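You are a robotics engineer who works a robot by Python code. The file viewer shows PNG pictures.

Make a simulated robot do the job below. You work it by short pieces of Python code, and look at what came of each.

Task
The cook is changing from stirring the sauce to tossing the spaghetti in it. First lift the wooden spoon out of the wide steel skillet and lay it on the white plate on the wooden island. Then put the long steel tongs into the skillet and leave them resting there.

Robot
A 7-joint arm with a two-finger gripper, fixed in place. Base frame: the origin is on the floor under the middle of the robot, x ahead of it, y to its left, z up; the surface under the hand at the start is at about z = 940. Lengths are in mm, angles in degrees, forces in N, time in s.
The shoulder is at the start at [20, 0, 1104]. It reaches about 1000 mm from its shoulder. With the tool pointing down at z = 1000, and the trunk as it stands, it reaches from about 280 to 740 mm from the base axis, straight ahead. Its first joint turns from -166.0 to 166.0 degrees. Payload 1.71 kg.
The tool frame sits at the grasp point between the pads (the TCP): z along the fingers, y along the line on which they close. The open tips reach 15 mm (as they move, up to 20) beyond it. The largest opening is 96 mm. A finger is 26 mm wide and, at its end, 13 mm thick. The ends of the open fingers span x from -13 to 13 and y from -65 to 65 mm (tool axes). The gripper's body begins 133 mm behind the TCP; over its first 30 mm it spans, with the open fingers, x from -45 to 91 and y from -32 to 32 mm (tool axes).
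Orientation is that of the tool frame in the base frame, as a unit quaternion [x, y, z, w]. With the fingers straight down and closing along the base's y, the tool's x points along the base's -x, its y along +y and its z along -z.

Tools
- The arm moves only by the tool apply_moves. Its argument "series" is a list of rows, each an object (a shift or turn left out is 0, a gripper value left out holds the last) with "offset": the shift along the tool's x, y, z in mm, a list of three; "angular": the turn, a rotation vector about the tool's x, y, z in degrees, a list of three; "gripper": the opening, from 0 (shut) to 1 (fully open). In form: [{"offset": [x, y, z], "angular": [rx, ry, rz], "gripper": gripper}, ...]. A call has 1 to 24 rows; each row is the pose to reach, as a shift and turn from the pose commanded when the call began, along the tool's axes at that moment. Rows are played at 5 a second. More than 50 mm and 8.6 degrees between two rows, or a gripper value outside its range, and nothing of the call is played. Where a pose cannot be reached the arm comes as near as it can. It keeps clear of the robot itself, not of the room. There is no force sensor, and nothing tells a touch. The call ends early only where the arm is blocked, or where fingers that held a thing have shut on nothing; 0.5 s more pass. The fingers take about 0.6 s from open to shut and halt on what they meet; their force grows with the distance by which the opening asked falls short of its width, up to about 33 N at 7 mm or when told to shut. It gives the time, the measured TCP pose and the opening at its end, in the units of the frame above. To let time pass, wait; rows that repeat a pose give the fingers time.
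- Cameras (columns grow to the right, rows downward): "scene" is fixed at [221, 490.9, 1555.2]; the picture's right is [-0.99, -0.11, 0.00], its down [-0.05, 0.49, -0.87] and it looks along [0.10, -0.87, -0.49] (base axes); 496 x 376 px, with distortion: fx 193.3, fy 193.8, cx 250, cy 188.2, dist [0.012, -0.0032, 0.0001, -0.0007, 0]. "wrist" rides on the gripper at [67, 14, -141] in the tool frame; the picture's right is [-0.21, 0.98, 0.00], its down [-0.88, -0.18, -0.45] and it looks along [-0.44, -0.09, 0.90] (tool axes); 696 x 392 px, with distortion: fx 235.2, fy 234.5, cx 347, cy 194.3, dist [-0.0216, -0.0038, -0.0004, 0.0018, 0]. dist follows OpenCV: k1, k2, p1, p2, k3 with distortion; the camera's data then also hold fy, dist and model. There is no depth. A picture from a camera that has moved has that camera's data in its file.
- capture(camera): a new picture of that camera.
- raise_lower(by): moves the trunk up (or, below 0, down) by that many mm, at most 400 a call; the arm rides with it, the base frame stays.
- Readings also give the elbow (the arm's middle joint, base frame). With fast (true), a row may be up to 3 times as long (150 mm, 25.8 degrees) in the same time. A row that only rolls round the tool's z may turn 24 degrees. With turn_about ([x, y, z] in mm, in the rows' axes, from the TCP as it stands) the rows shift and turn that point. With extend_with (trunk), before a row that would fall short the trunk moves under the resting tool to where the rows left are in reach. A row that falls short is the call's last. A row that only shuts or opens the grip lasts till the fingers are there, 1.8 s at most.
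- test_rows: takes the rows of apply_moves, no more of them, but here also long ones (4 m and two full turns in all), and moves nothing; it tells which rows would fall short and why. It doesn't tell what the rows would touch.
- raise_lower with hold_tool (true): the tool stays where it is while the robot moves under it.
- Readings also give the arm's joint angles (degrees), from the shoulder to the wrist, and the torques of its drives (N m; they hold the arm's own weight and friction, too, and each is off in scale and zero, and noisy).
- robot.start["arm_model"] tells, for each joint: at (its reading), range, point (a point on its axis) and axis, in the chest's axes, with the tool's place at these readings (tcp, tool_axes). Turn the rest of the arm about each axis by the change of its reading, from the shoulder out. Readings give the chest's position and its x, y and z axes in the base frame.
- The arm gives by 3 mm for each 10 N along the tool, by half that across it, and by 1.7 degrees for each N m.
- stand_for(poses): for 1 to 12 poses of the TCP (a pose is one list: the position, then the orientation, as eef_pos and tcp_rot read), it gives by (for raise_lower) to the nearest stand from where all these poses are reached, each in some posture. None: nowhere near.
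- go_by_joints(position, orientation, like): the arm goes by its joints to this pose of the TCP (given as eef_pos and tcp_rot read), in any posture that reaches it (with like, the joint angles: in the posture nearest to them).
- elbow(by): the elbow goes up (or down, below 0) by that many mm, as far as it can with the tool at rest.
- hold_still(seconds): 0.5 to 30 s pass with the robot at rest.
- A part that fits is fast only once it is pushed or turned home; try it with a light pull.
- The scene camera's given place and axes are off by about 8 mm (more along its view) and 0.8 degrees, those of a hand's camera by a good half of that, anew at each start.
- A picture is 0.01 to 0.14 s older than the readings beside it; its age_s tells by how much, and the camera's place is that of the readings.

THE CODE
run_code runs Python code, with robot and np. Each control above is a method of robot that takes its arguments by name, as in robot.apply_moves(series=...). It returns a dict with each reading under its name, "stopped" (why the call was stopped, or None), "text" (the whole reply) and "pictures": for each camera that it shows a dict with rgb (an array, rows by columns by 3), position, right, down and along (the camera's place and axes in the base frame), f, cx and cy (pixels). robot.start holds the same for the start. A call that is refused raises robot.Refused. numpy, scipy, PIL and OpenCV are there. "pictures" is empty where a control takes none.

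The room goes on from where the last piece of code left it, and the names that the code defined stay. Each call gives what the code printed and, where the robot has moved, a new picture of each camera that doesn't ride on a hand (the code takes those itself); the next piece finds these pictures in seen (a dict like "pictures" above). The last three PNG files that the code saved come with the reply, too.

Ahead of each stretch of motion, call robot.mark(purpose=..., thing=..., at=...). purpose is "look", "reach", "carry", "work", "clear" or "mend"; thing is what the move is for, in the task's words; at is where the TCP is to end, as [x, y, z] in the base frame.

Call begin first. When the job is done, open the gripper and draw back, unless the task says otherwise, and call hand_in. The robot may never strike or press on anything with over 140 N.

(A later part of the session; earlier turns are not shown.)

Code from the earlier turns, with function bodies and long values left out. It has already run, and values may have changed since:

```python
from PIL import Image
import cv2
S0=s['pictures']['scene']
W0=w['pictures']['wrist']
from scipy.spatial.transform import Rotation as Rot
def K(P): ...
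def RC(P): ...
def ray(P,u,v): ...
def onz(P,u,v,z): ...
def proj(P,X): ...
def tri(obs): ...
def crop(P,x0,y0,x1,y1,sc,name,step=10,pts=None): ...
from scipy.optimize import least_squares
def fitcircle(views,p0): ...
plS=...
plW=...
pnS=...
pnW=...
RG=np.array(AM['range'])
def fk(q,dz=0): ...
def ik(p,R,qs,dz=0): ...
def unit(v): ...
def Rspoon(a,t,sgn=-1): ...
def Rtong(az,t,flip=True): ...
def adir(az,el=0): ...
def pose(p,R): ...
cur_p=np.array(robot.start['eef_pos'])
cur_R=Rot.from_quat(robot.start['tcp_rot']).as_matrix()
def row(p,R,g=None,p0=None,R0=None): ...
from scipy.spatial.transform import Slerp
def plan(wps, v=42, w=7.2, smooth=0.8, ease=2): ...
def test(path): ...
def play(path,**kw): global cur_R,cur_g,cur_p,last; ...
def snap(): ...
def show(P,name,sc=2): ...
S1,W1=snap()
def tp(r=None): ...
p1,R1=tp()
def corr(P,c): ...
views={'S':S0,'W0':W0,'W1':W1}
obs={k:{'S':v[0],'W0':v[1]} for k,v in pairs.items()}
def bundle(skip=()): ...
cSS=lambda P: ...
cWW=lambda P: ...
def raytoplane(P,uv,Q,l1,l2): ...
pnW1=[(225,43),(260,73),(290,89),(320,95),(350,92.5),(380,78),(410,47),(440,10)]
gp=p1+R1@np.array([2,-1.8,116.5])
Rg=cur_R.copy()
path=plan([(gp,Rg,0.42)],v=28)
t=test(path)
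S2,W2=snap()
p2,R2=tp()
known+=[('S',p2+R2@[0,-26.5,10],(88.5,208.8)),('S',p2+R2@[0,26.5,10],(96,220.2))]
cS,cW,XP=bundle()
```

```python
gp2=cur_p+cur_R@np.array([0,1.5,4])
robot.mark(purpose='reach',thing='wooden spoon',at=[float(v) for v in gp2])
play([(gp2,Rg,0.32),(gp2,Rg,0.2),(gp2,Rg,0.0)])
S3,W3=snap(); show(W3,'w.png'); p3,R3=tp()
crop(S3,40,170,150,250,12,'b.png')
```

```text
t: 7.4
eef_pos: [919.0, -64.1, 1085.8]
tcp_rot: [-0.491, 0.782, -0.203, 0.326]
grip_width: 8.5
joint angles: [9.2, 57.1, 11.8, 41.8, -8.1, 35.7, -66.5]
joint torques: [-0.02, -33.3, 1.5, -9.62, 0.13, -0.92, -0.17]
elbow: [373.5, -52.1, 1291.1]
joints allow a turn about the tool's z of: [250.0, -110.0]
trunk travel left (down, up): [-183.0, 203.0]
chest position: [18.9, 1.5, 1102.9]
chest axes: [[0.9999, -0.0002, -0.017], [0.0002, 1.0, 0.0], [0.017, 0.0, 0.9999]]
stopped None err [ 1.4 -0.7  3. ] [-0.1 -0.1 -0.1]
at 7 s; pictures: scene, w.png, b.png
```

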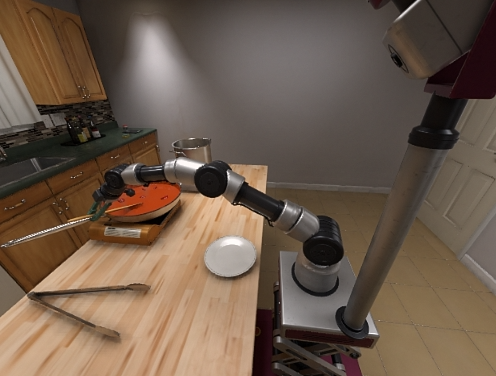

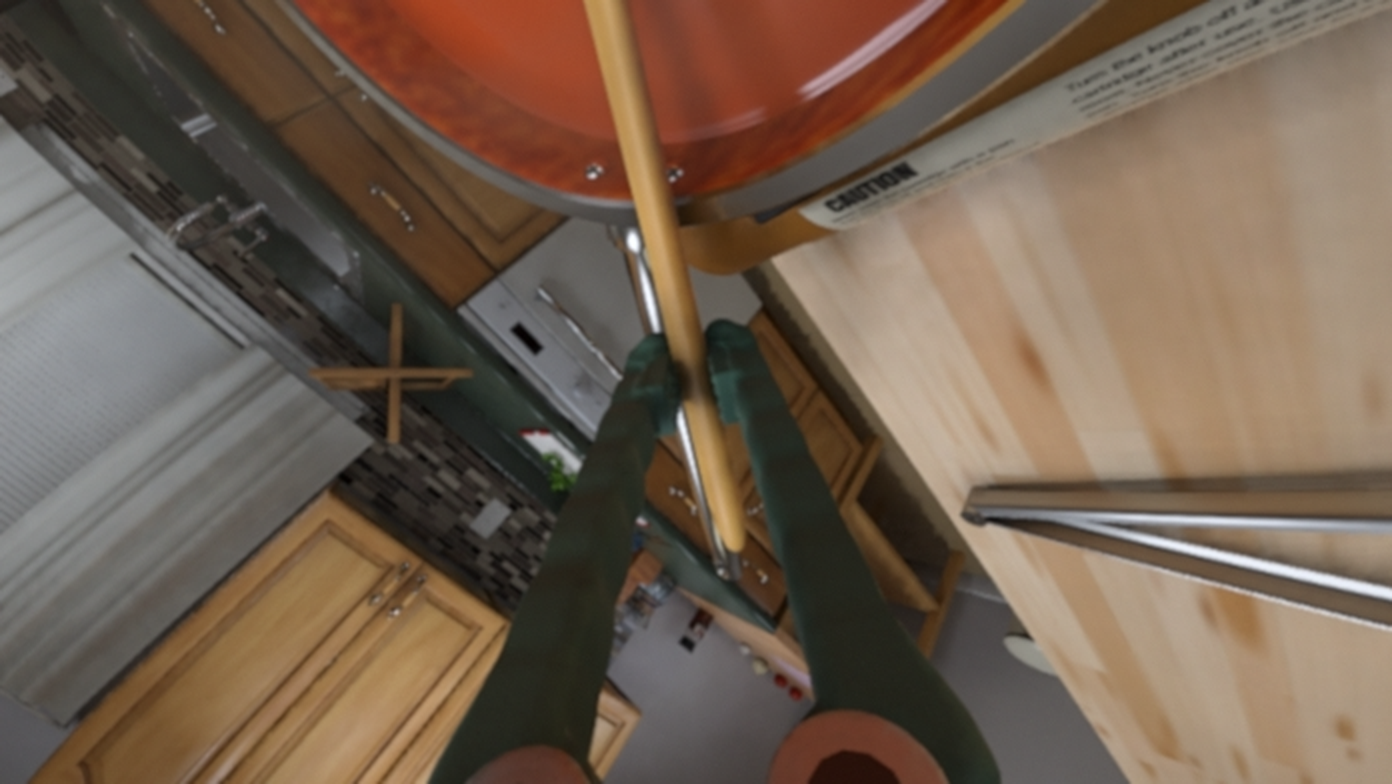

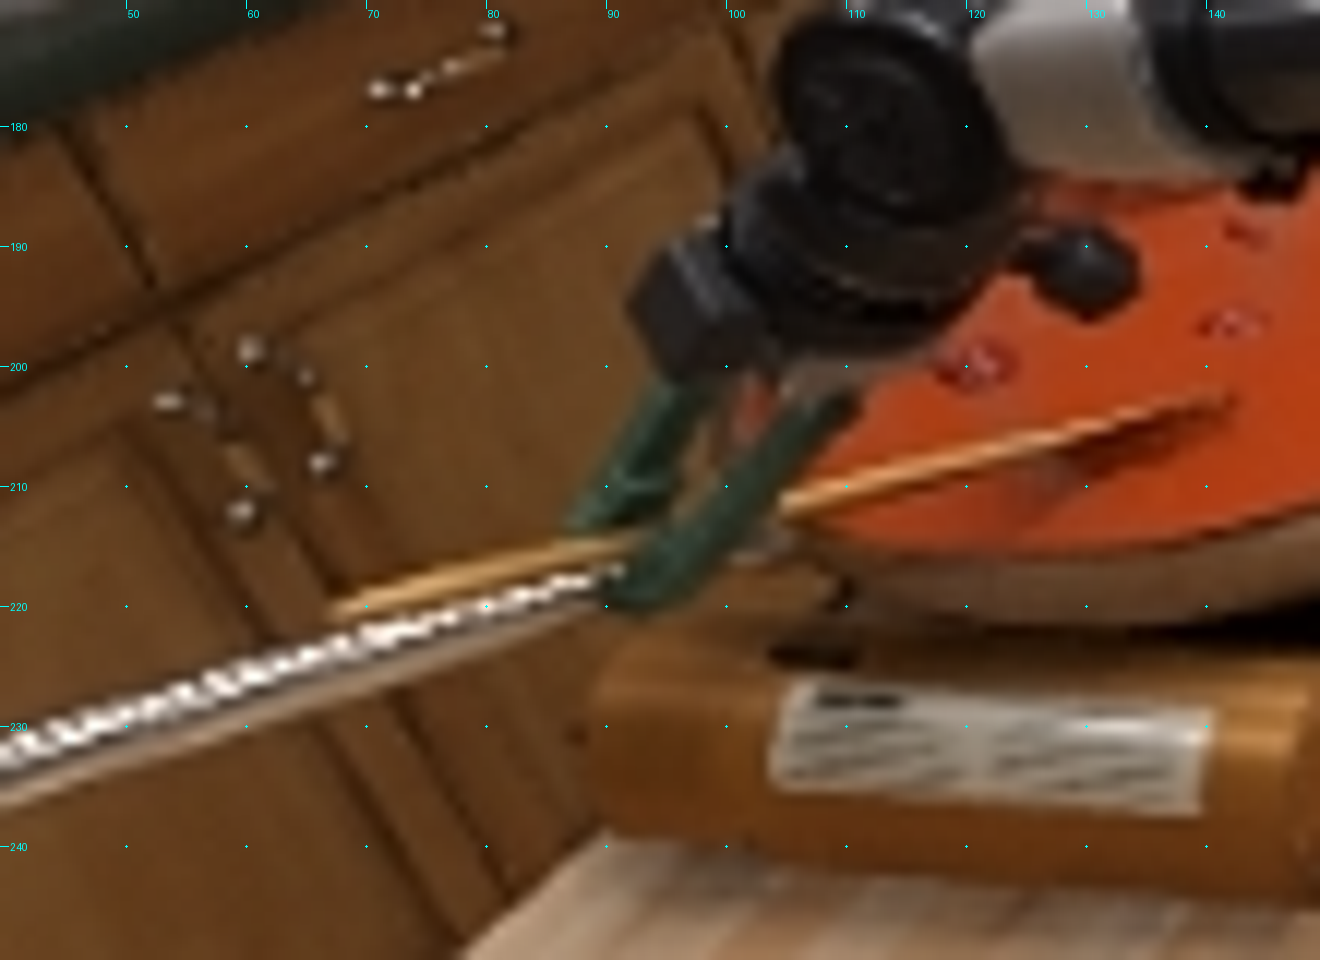

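```python
a1=adir(68,14); Rl=Rspoon(a1,45,-1); pl=cur_p+[-55,-15,95]
path=plan([(cur_p+[-10,0,40],Rg,0),(pl,Rl,0)],v=22,w=4)
t=test(path); print(len(path),t)
assert 'every row' in t
robot.mark(purpose='carry',thing='wooden spoon',at=[float(v) for v in pl])
play(path)
last=robot.hold_still(seconds=2.0); print(last['text'])
S4,W4=snap(); show(W4,'w.png'); p4,R4=tp()
crop(cSS(S4),60,150,190,240,10,'b.png',pts=[p4+R4@[x,0,4] for x in(-80,0,100,150,200,250)])
```

```text
8 every row is in reach
t: 9.3
eef_pos: [862.7, -76.1, 1178.8]
tcp_rot: [-0.474, 0.787, -0.25, 0.306]
grip_width: 8.5
joint angles: [7.3, 41.8, 6.0, 56.7, -11.6, 34.5, -60.1]
joint torques: [-0.4, -28.85, 0.56, -9.54, -0.17, -0.85, -0.09]
elbow: [316.4, -33.1, 1377.2]
joints allow a turn about the tool's z of: [260.0, -130.0]
trunk travel left (down, up): [-183.0, 203.0]
chest position: [18.6, 1.6, 1102.9]
chest axes: [[0.9999, -0.0001, -0.0167], [0.0001, 1.0, -0.0001], [0.0167, 0.0001, 0.9999]]
stopped None err [0.1 2.3 1. ] [0.2 0.1 0. ]
t: 11.3
eef_pos: [862.7, -76.5, 1179.0]
tcp_rot: [-0.474, 0.787, -0.25, 0.306]
grip_width: 8.5
joint angles: [7.4, 41.8, 6.1, 56.7, -11.6, 34.5, -60.2]
joint torques: [0.12, -28.89, 0.52, -8.97, -0.12, -1.04, -0.16]
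elbow: [316.4, -33.1, 1377.2]
trunk travel left (down, up): [-183.0, 203.0]
chest position: [18.7, 1.5, 1102.9]
chest axes: [[0.9999, -0.0001, -0.0168], [0.0001, 1.0, 0.0], [0.0168, 0.0, 0.9999]]
at 11 s; pictures: scene, w.png, b.png
```

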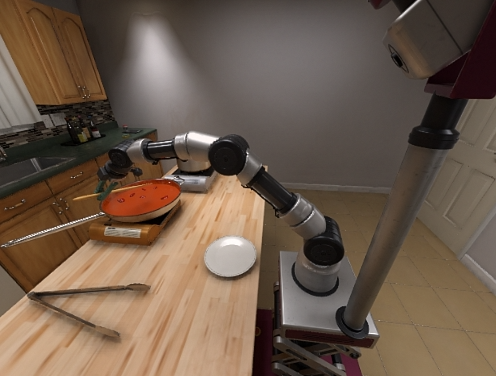

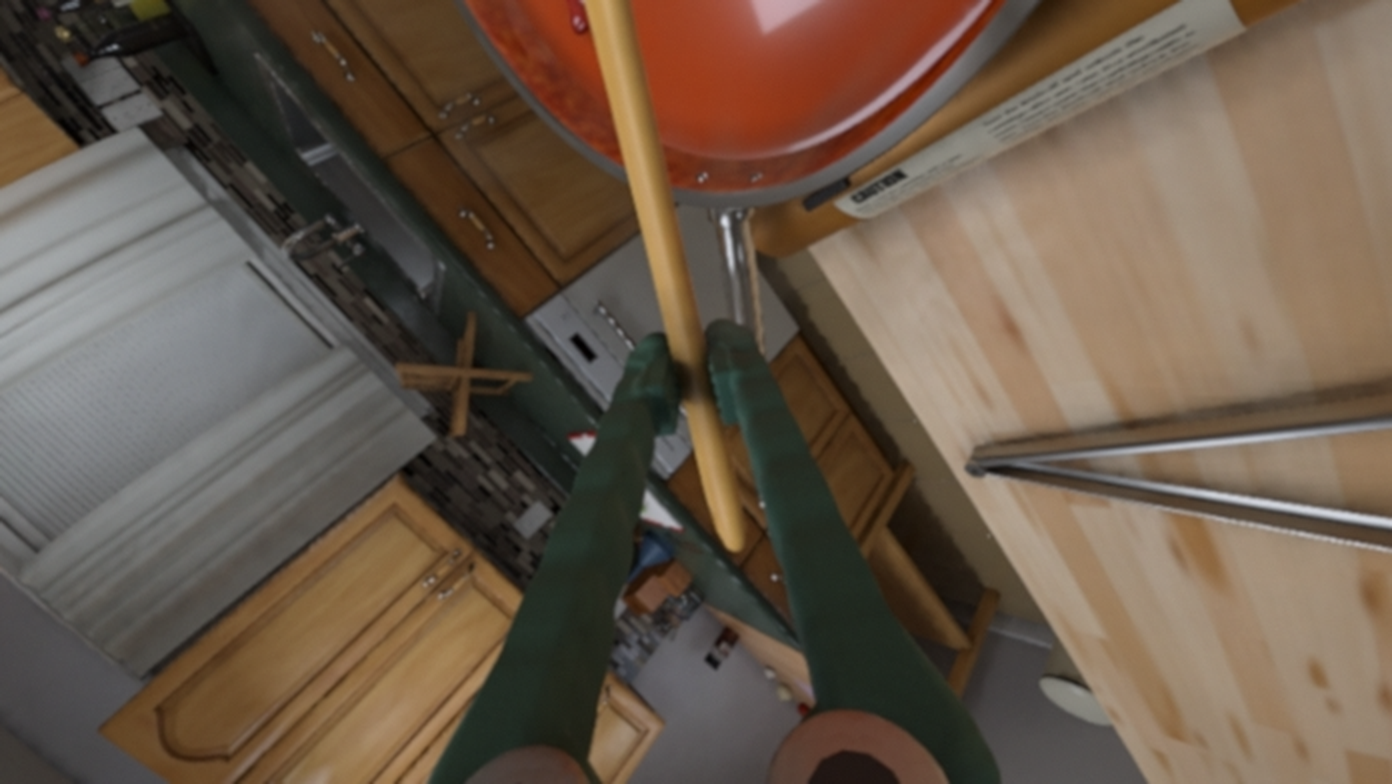

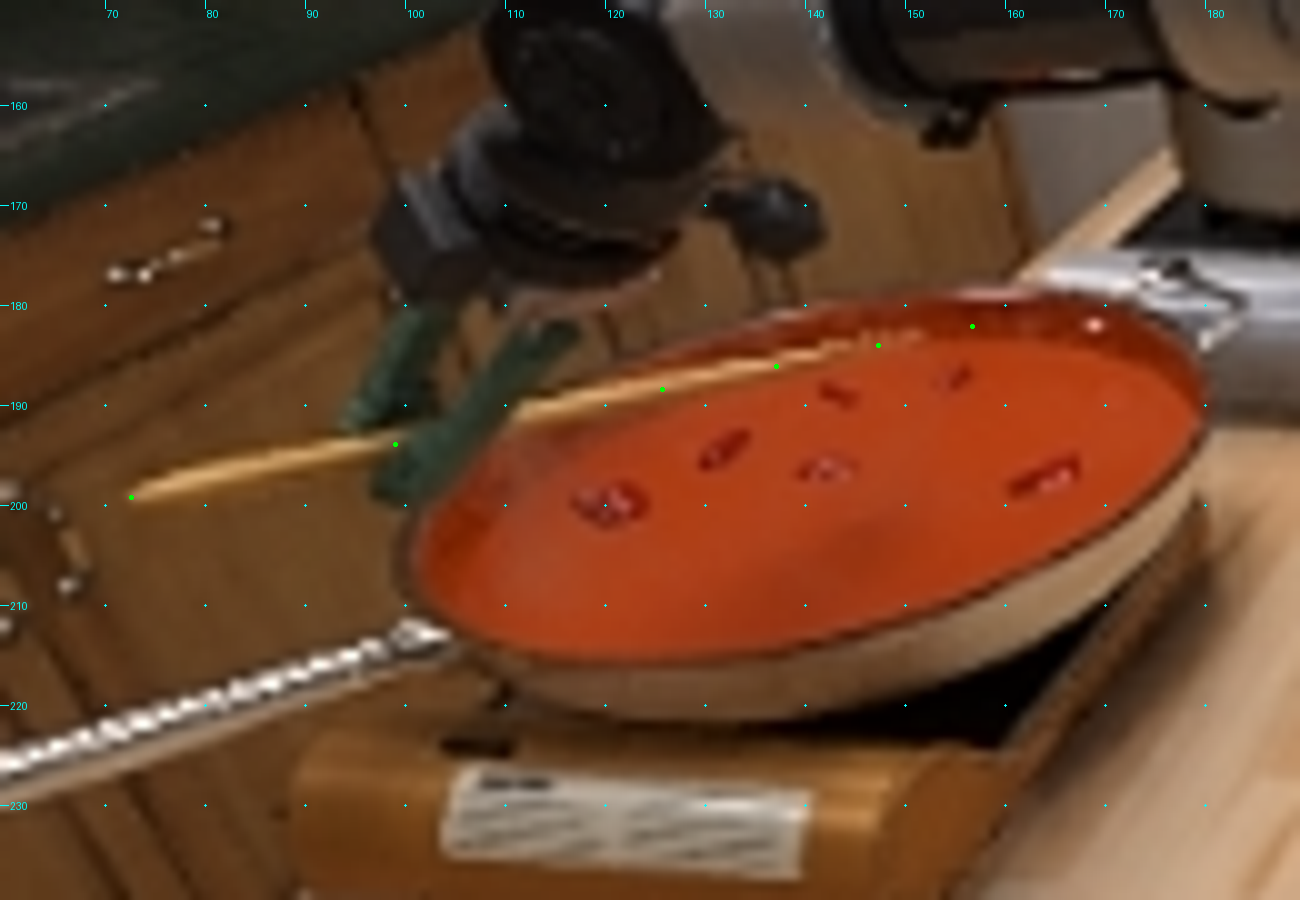

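```python
def ortho(P,x0,x1,y0,y1,z,res=1.5):
    xs=np.arange(x0,x1,res);ys=np.arange(y0,y1,res);X,Y=np.meshgrid(xs,ys,indexing='ij')
    uv=proj(P,np.c_[X.ravel(),Y.ravel(),np.full(X.size,z)]).reshape(*X.shape,2).astype(np.float32)
    return cv2.remap(P['rgb'],uv[...,0],uv[...,1],cv2.INTER_CUBIC)
def hp(I):
    g=I[...,2].astype(np.float32); g=cv2.GaussianBlur(g,(0,0),1.5)-cv2.GaussianBlur(g,(0,0),10); return (g-g.mean())/g.std()
def planez(A,B,box):
    zs=np.arange(920,960,1.); c=[(hp(ortho(A,*box,z))*hp(ortho(B,*box,z))).mean() for z in zs]; return zs[np.argmax(c)],round(float(max(c)),2)
print(planez(cWW(W0),cSS(S0),(480,620,-60,100)),planez(cWW(W0),cSS(S0),(300,560,90,300)),planez(cWW(W0),cSS(S0),(280,520,-400,-170)))
print(planez(cWW(W0),cWW(W1),(700,880,-10,110)),planez(cWW(W2),cWW(W4),(780,900,-10,110)),planez(cWW(W0),cWW(W4),(720,880,-10,110)),planez(cSS(S0),cWW(W4),(720,880,-10,110)))
print(fitcircle([(cSS(S0),plS),(cWW(W0),plW)],[340,-40,960,100]))
Image.fromarray(np.hstack([ortho(cWW(W0),220,1100,-500,400,937),ortho(cSS(S0),220,1100,-500,400,937)])).save('a.png')
PL=np.array([361,-43,953.])
a2=adir(40,0); Rp=Rspoon(a2,45,-1); hp0=PL+135*a2; pp=hp0-4*Rp[:,2]+[0,0,10]
path=plan([([690,-30,1165],Rspoon(adir(57,6),45,-1),0),(pp+[25,0,120],Rspoon(adir(42,1),45,-1),0),(pp+[0,0,60],Rp,0)],v=32,w=5,smooth=1.2)
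print(len(path),test(path))
```

```text
(np.float64(937.0), 0.98) (np.float64(936.0), 0.67) (np.float64(938.0), 0.94)
(np.float64(935.0), 0.93) (np.float64(928.0), 0.94) (np.float64(959.0), 0.22) (np.float64(955.0), 0.09)
(array([361.8, -42.6, 952.3, 103. ]), array([ 0.5,  0.2,  0.3,  0.5,  0.3, -0. ,  0.5, -0.2, -0.1,  0.6,  0.2,
        0.1, -0.2,  0.1,  0.5,  0.9, -1.1, -0.5, -0. ,  0.2,  0.8,  0.5,
       -0.1, -1.2, -0.6]))
17 every row is in reach
at 11 s; pictures: scene, a.png
```

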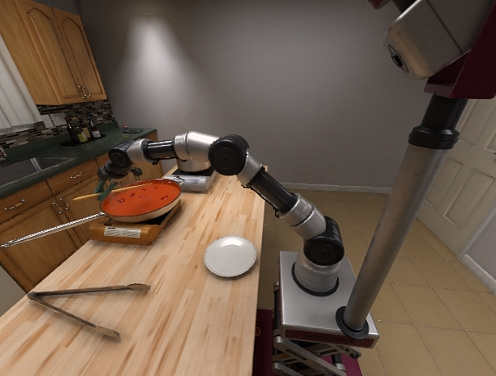

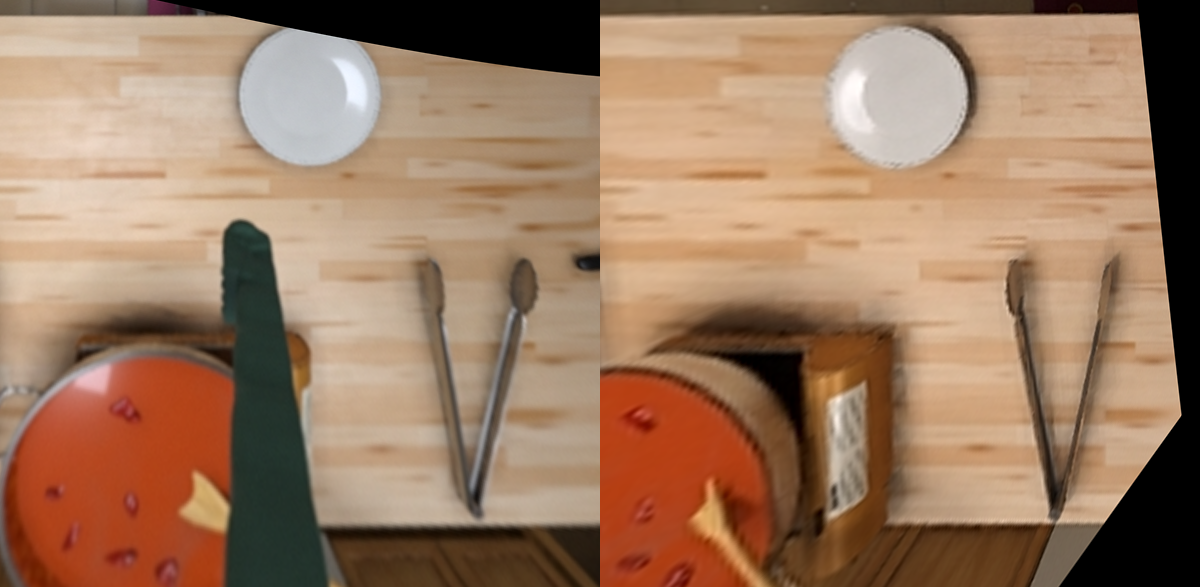

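```python
robot.mark(purpose='carry',thing='wooden spoon',at=[float(v) for v in pp])
play(path)
S5,W5=snap(); show(W5,'w.png'); p5,R5=tp()
crop(cSS(S5),150,190,280,290,10,'b.png',pts=[p5+R5@[x,0,4] for x in(-80,0,100,150,200,225)])
```

```text
t: 15.1
eef_pos: [462.1, 45.8, 1023.7]
tcp_rot: [-0.314, 0.867, -0.361, 0.135]
grip_width: 8.5
joint angles: [-66.0, 20.3, -40.4, 132.9, -61.0, 36.9, 41.0]
joint torques: [0.16, -14.09, -1.8, -5.96, -0.45, 0.47, -0.15]
elbow: [110.0, 141.8, 1470.9]
joints allow a turn about the tool's z of: [260.0, -220.0]
trunk travel left (down, up): [-183.0, 203.0]
chest position: [18.3, 1.4, 1103.1]
chest axes: [[0.9999, -0.0001, -0.0164], [0.0001, 1.0, 0.0001], [0.0164, -0.0001, 0.9999]]
stopped None err [-0.5 -0.1 -2.1] [-0.  -0.6 -0. ]
at 15 s; pictures: scene, w.png, b.png
```

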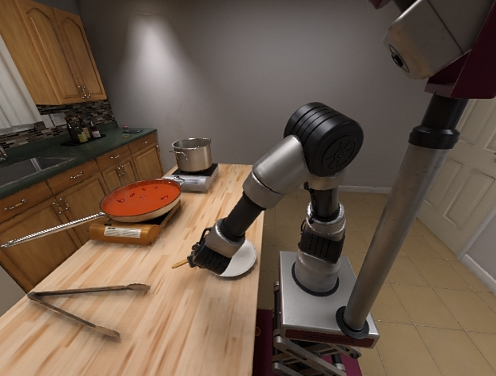

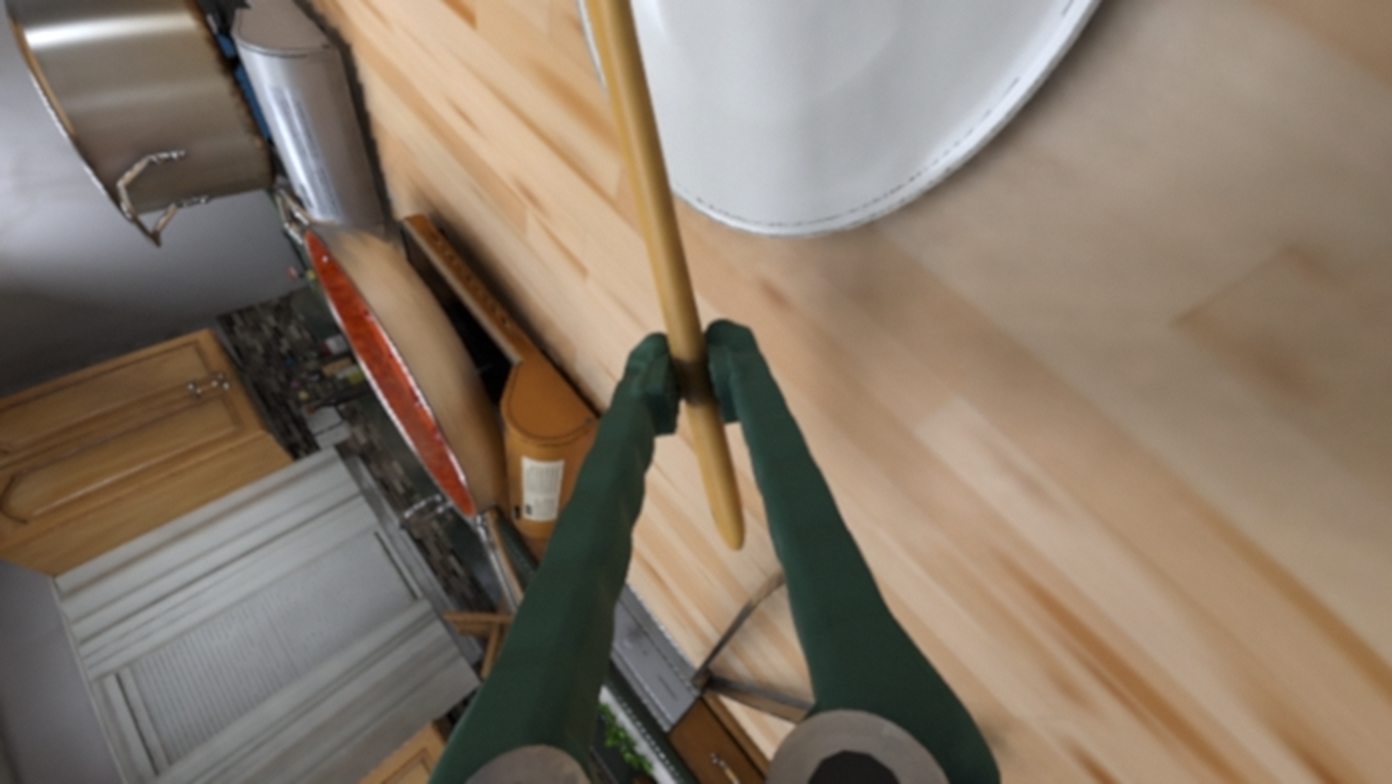

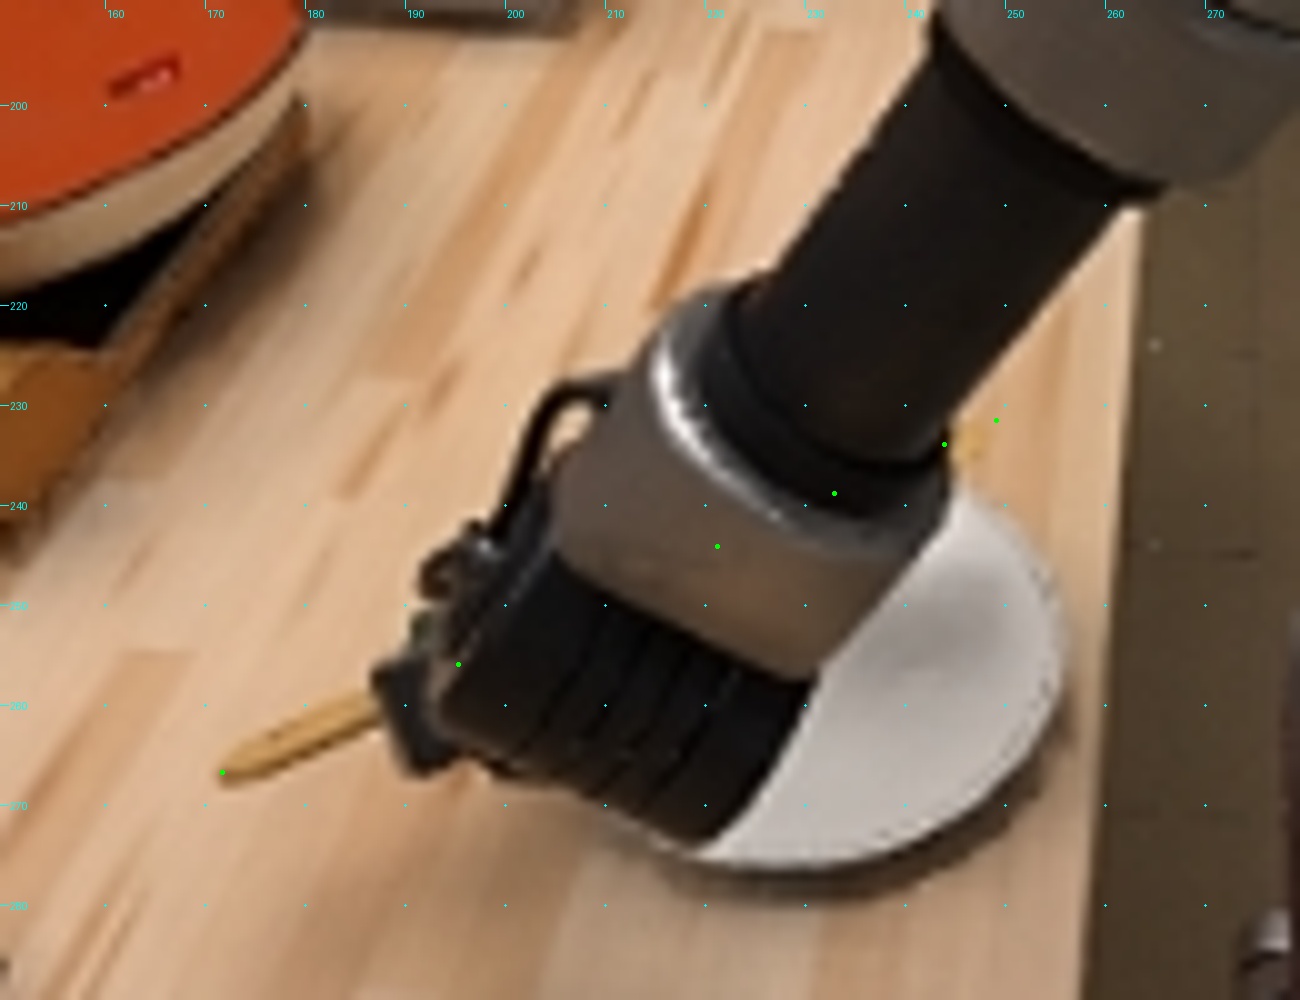

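```python
plW5=[(290.5,5),(298,32),(338,95),(365,112.5),(398,118.5),(430,113),(470,91.5),(510,53),(548,3)]
print(fitcircle([(cSS(S0),plS),(cWW(W0),plW),(cWW(W5),plW5)],[360,-40,953,100]))
print(fitcircle([(cWW(W0),plW),(cWW(W5),plW5)],[360,-40,953,100]))
print(planez(cWW(W0),cWW(W5),(480,600,60,120)),planez(cSS(S0),cWW(W5),(480,600,60,120)),planez(cWW(W0),cWW(W5),(490,620,-200,-100)))
tt=np.linspace(0,2*np.pi,60)
crop(cWW(W5),270,0,570,230,4,'a.png',step=20,pts=np.c_[361.8+103*np.cos(tt),-42.6+103*np.sin(tt),tt*0+952.3])
Image.fromarray(np.hstack([ortho(cWW(W0),300,750,-250,200,937,.75),ortho(cWW(W5),300,750,-250,200,937,.75)])).save('b.png')
print(W5['position']-(p5+R5@[67,14,-141]))
```

```text
(array([361.7, -41.7, 951. , 103.5]), array([ 0.4,  0.4,  0.6,  0.8,  0.5,  0.1,  0.3, -0.6, -0.7,  0. , -0.4,
       -0.4, -0.2,  0.1,  0.4,  0.7, -1.4, -0.9, -0.3,  0. ,  0.6,  0.4,
       -0.1, -1.2, -0.6,  0.5,  0.6, -0.8, -0.6, -0.3,  0.6,  0.8, -0.4,
        0.5]))
(array([361.8, -41.6, 950.8, 103.4]), array([-0.2,  0.1,  0.4,  0.8, -1.3, -0.8, -0.2,  0.1,  0.7,  0.4, -0.1,
       -1.2, -0.6,  0.7,  0.8, -0.7, -0.5, -0.2,  0.6,  0.7, -0.6,  0.4]))
(np.float64(920.0), 0.1) (np.float64(920.0), 0.13) (np.float64(939.0), 0.43)
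[-1.85836693 -0.11976521  0.39637336]
at 15 s; pictures: a.png, b.png
```

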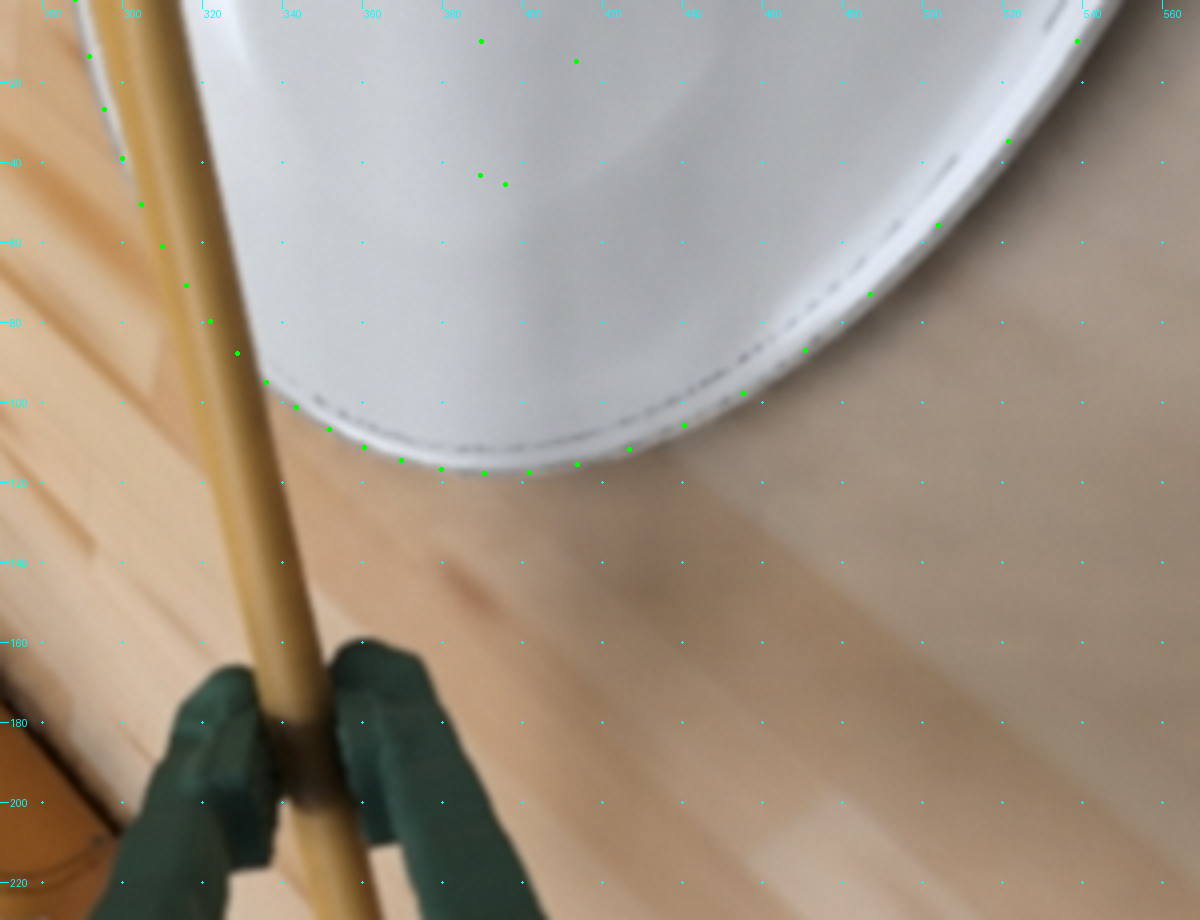

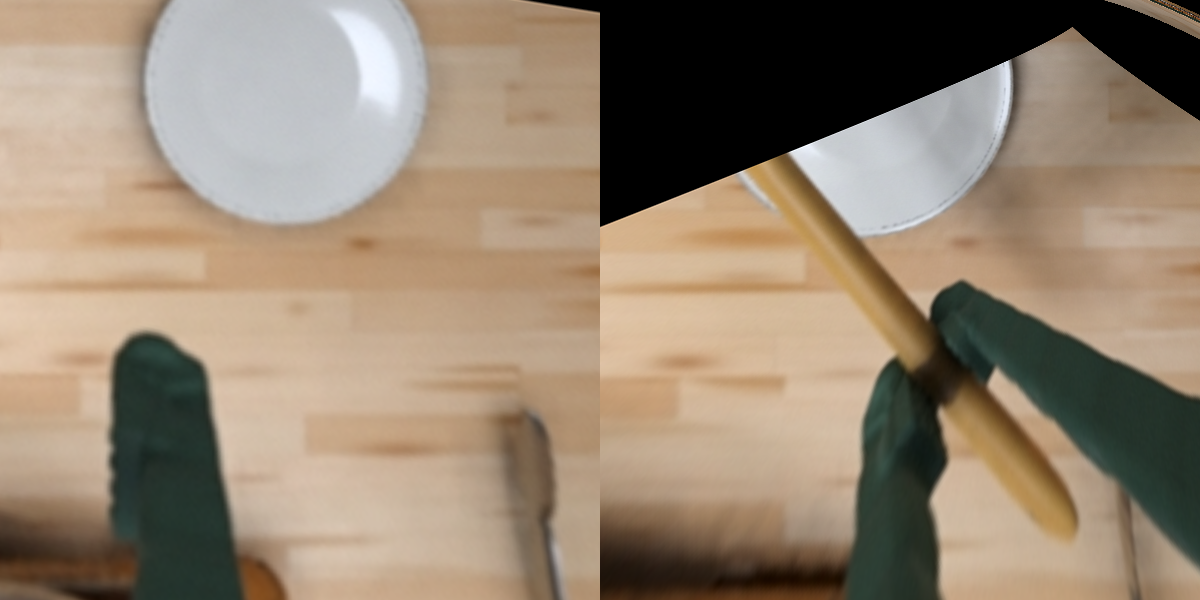

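```python
hz=unit([Rp[0,2],Rp[1,2],0])
pp=np.array([361.7,-41.7,0])+132*a2-4*Rp[:,2]+4*hz; pp[2]=967.5
path=plan([(pp,Rp,0)],v=14)
t=test(path); print(len(path),t); assert 'every row' in t
robot.mark(purpose='carry',thing='wooden spoon',at=[float(v) for v in pp])
play(path)
S6,W6=snap(); show(W6,'w.png'); p6,R6=tp()
crop(cSS(S6),150,200,280,300,10,'b.png',pts=[p6+R6@[x,0,4] for x in(-80,0,100,150,200,220)])
```

```text
7 every row is in reach
t: 16.8
eef_pos: [464.1, 42.4, 968.5]
tcp_rot: [-0.315, 0.868, -0.361, 0.132]
grip_width: 8.5
joint angles: [-66.8, 31.2, -43.8, 134.8, -66.4, 26.1, 51.6]
joint torques: [0.02, -16.35, -3.25, -3.85, -0.09, 0.63, -0.15]
elbow: [136.5, 204.1, 1434.4]
joints allow a turn about the tool's z of: [250.0, -230.0]
trunk travel left (down, up): [-183.0, 203.0]
chest position: [18.4, 1.6, 1103.1]
chest axes: [[0.9999, 0.0, -0.0165], [0.0, 1.0, -0.0002], [0.0165, 0.0002, 0.9999]]
stopped None err [0.5 0.1 1. ] [-0.1 -0.2 -0.1]
at 17 s; pictures: scene, w.png, b.png
```

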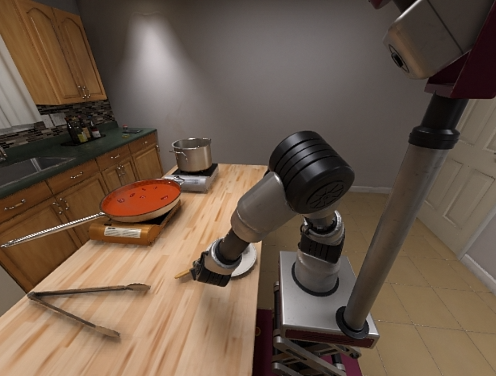

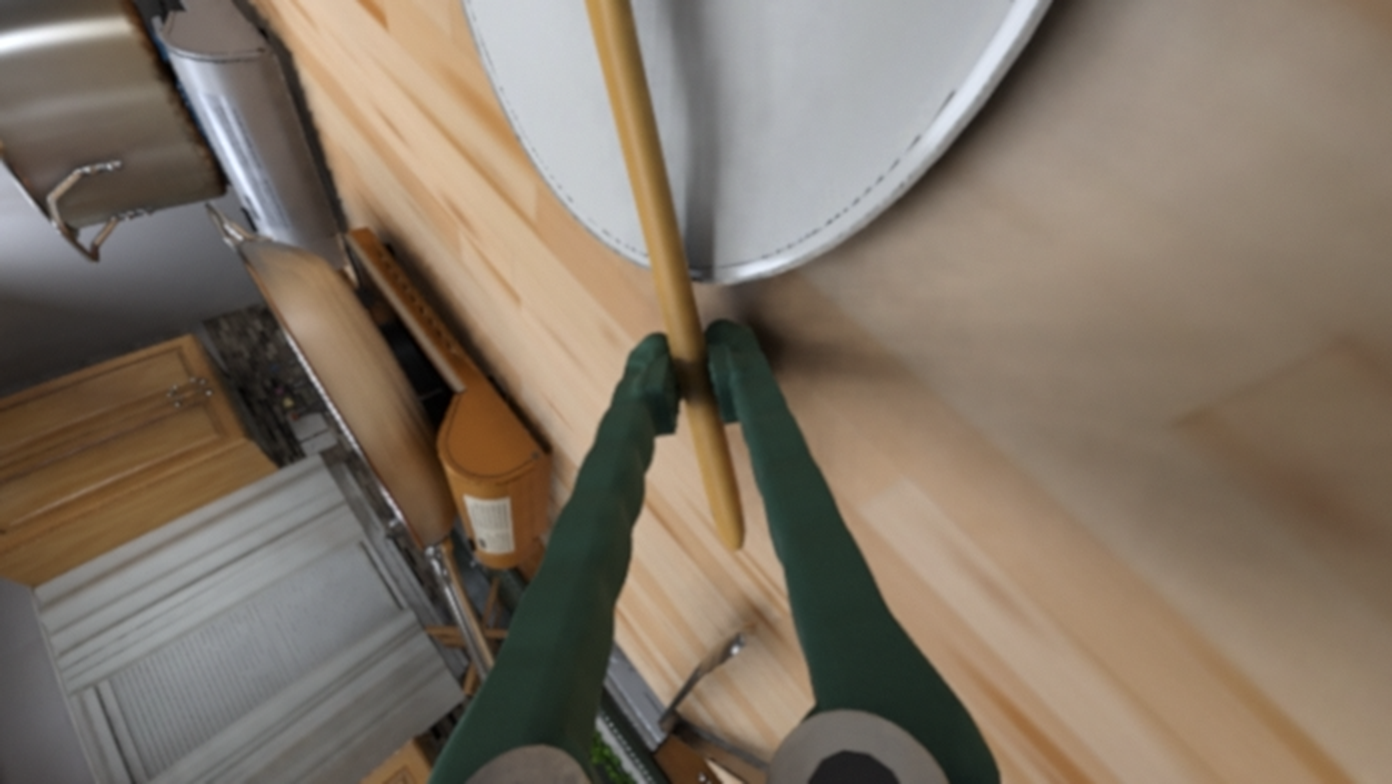

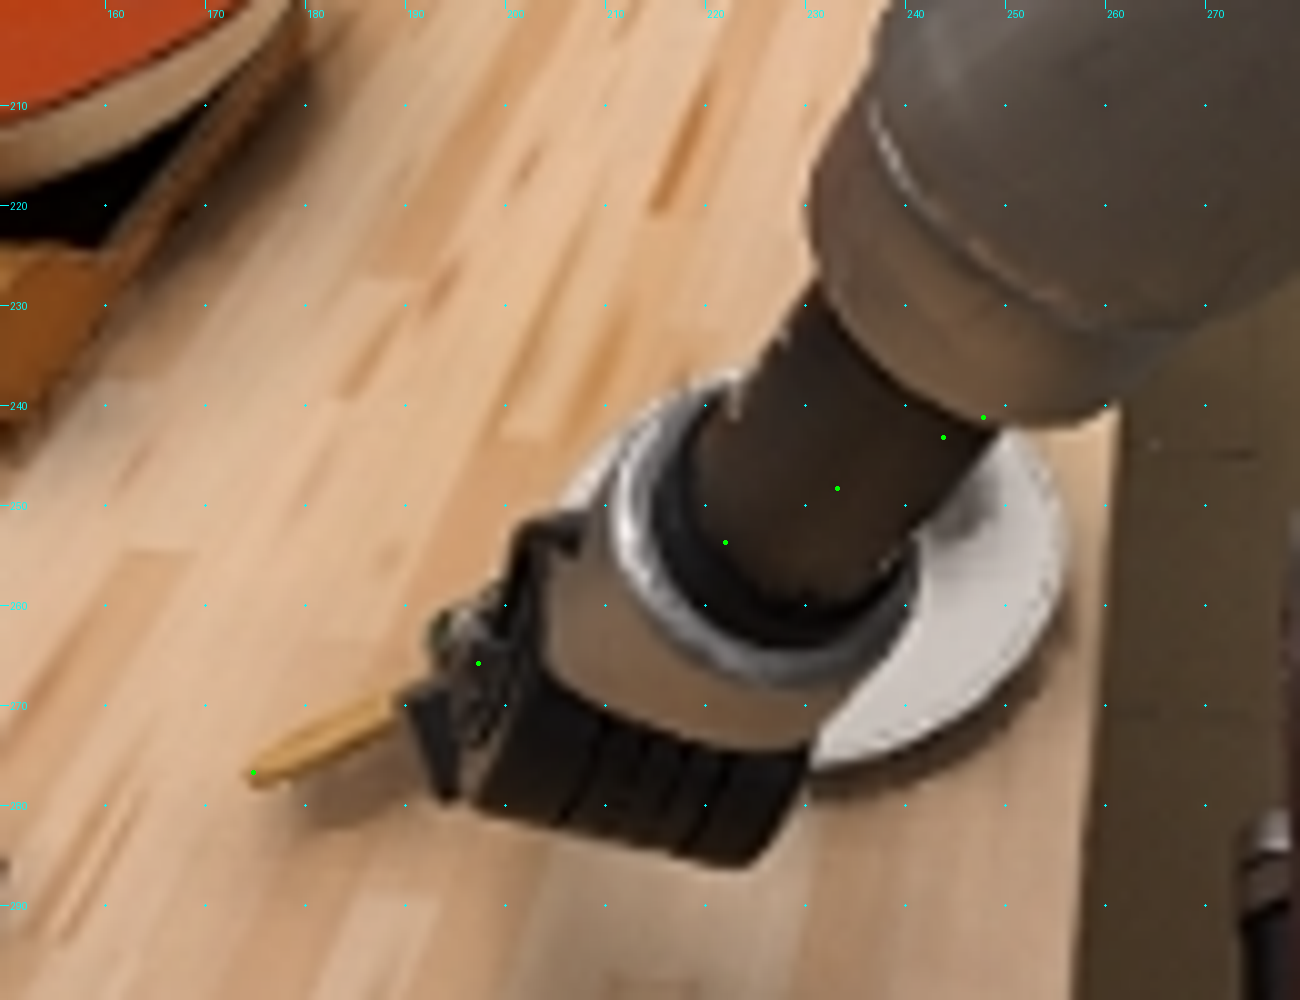

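```python
b=pp+[0,0,-2.5]
robot.mark(purpose='clear',thing='wooden spoon',at=[float(v) for v in b+[0,0,8]])
play([(b,Rp,0),(b,Rp,0.17),(b+[0,0,2.5],Rp,0.24),(b+[0,0,5.5],Rp,0.31),(b+[0,0,8.5],Rp,0.38)])
S7,W7=snap(); show(W7,'w.png'); p7,R7=tp()
crop(cSS(S7),150,200,280,300,10,'b.png')
```

```text
t: 18.5
eef_pos: [464.2, 41.0, 974.7]
tcp_rot: [-0.316, 0.868, -0.359, 0.135]
grip_width: 36.3
joint angles: [-66.8, 29.7, -43.7, 134.9, -66.2, 26.9, 50.6]
joint torques: [0.38, -14.84, -2.36, -3.9, 0.08, 0.62, -0.11]
elbow: [134.1, 194.4, 1437.1]
joints allow a turn about the tool's z of: [250.0, -230.0]
trunk travel left (down, up): [-183.0, 203.0]
chest position: [18.4, 1.7, 1102.9]
chest axes: [[0.9999, 0.0, -0.0165], [0.0, 1.0, -0.0003], [0.0165, 0.0003, 0.9999]]
stopped None err [ 0.6 -1.3  1.2] [ 0.2 -0.4  0.2]
at 19 s; pictures: scene, w.png, b.png
```

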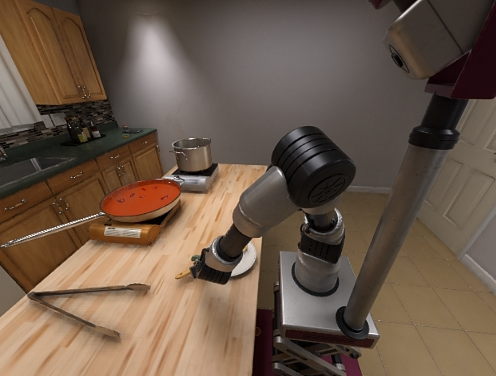

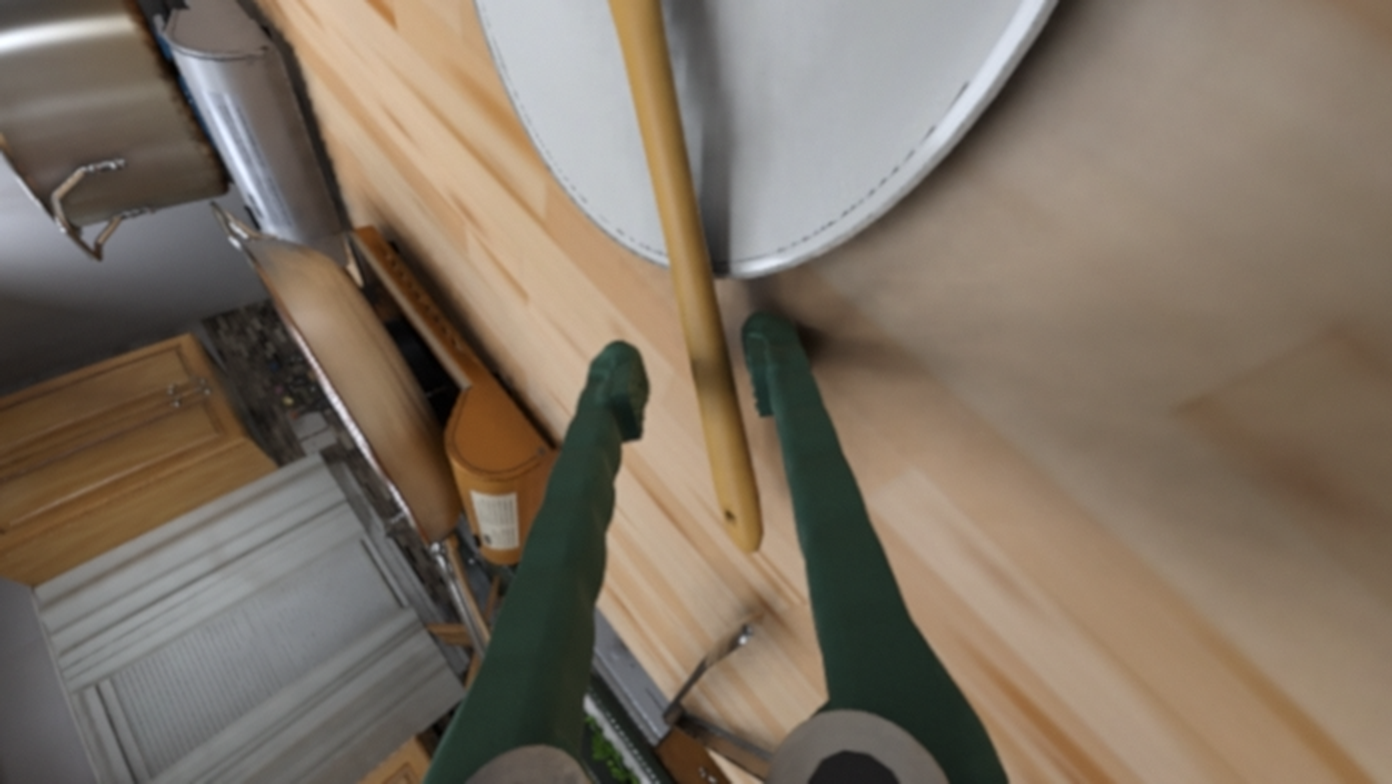

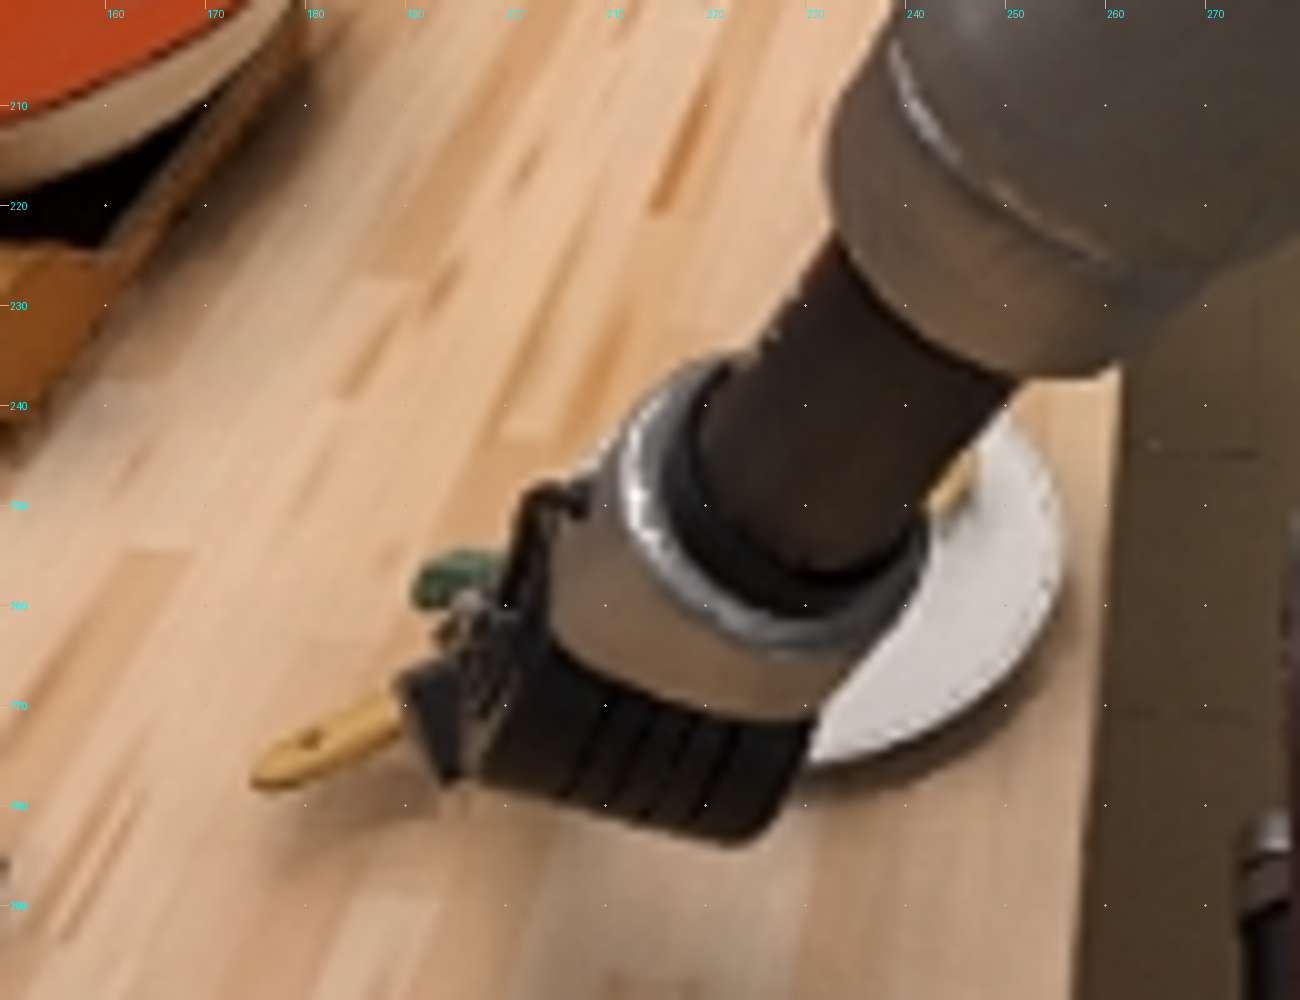

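```python
Rt=Rtong(-0.8,51,True); tg=np.array([817,197,961.]); tpre=tg+[-20,0,85]
print(np.degrees(Rot.from_matrix(cur_R.T@Rt).as_rotvec()))
w1=cur_p-32*Rp[:,2]-6*hz
back=[(cur_p+(w1-cur_p)*f,Rp,0.38) for f in (0.2,0.55,1.0)]
sl=Slerp([0,1],Rot.from_matrix(np.array([Rp,Rt])))
n=21; sp=np.array([min(1,(i+1)/2,(n-i)/3) for i in range(n)]); us=np.cumsum(sp)/sp.sum()
B=[w1,w1+[-40,55,130],tpre+[-130,0,60],tpre]
bez=lambda B,u:(1-u)**3*B[0]+3*u*(1-u)**2*B[1]+3*u*u*(1-u)*B[2]+u**3*B[3]
path=back+[(bez(B,u),sl(min(u,1)).as_matrix(),float(np.interp(u,[0.2,0.9],[0.38,1]))) for u in us]
print(test(path))
q=last['joint angles']
for x in path[::2]+path[-1:]:
    def res(qq):
        a_,B_,_=fk(qq); return np.r_[a_-x[0],Rot.from_matrix(B_@x[1].T).as_rotvec()*300,0.01*(qq-np.array(q))]
    q=least_squares(res,q,bounds=(RG[:,0],RG[:,1])).x; print(x[0].round(),q.round())
```

```text
[  35.83556746  -26.28074401 -119.12333519]
every row is in reach
[460.  47. 978.] [-63.  30. -41. 132. -62.  28.  46.]
[445.  64. 996.] [-66.  27. -39. 132. -59.  33.  43.]
[ 441.   77. 1024.] [-69.  23. -39. 132. -62.  38.  37.]
[ 450.   95. 1052.] [-71.  20. -38. 131. -65.  42.  26.]
[ 474.  114. 1073.] [-71.  19. -37. 128. -69.  43.  15.]
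[ 508.  132. 1086.] [-68.  21. -36. 125. -73.  40.   4.]
[ 551.  149. 1092.] [-65.  23. -36. 120. -77.  35.  -8.]
[ 600.  165. 1092.] [-60.  27. -35. 114. -80.  29. -19.]
[ 652.  178. 1087.] [-53.  31. -33. 107. -82.  21. -32.]
[ 704.  188. 1077.] [-45.  36. -28.  99. -80.  16. -49.]
[ 753.  195. 1063.] [-33.  39. -16.  90. -74.  14. -73.]
[ 790.  197. 1049.] [-21.  43.  -2.  81. -68.  16. -96.]
[ 797.  197. 1046.] [ -19.   44.    0.   80.  -67.   17. -101.]
at 19 s; pictures: scene
```

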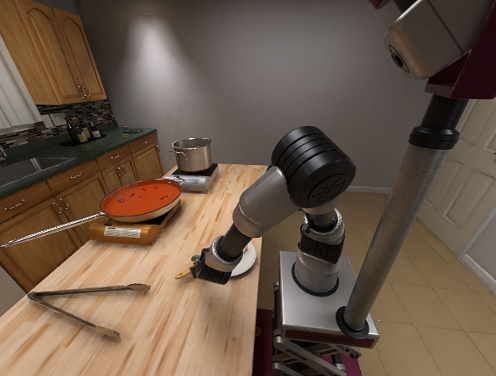

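```python
robot.mark(purpose='reach',thing='long steel tongs',at=[float(v) for v in tg])
play(path)
S8,W8=snap(); show(W8,'w.png'); p8,R8=tp()
crop(cSS(S8),0,170,280,376,5,'b.png',step=20)
```

```text
t: 23.9
eef_pos: [797.0, 196.8, 1047.8]
tcp_rot: [0.903, -0.007, 0.429, 0.004]
grip_width: 95.6
joint angles: [-22.2, 41.3, -3.7, 83.6, -68.4, 15.4, -97.6]
joint torques: [-0.76, -27.43, -1.34, -8.38, -0.31, -0.14, -0.03]
elbow: [294.0, 109.9, 1381.9]
joints allow a turn about the tool's z of: [360.0, -70.0]
trunk travel left (down, up): [-183.0, 203.0]
chest position: [18.5, 1.4, 1102.7]
chest axes: [[0.9999, 0.0, -0.0166], [0.0, 1.0, 0.0], [0.0166, 0.0, 0.9999]]
stopped None err [ 0.  -0.2  1.8] [-0.1  0.2 -0.1]
at 24 s; pictures: scene, w.png, b.png
```

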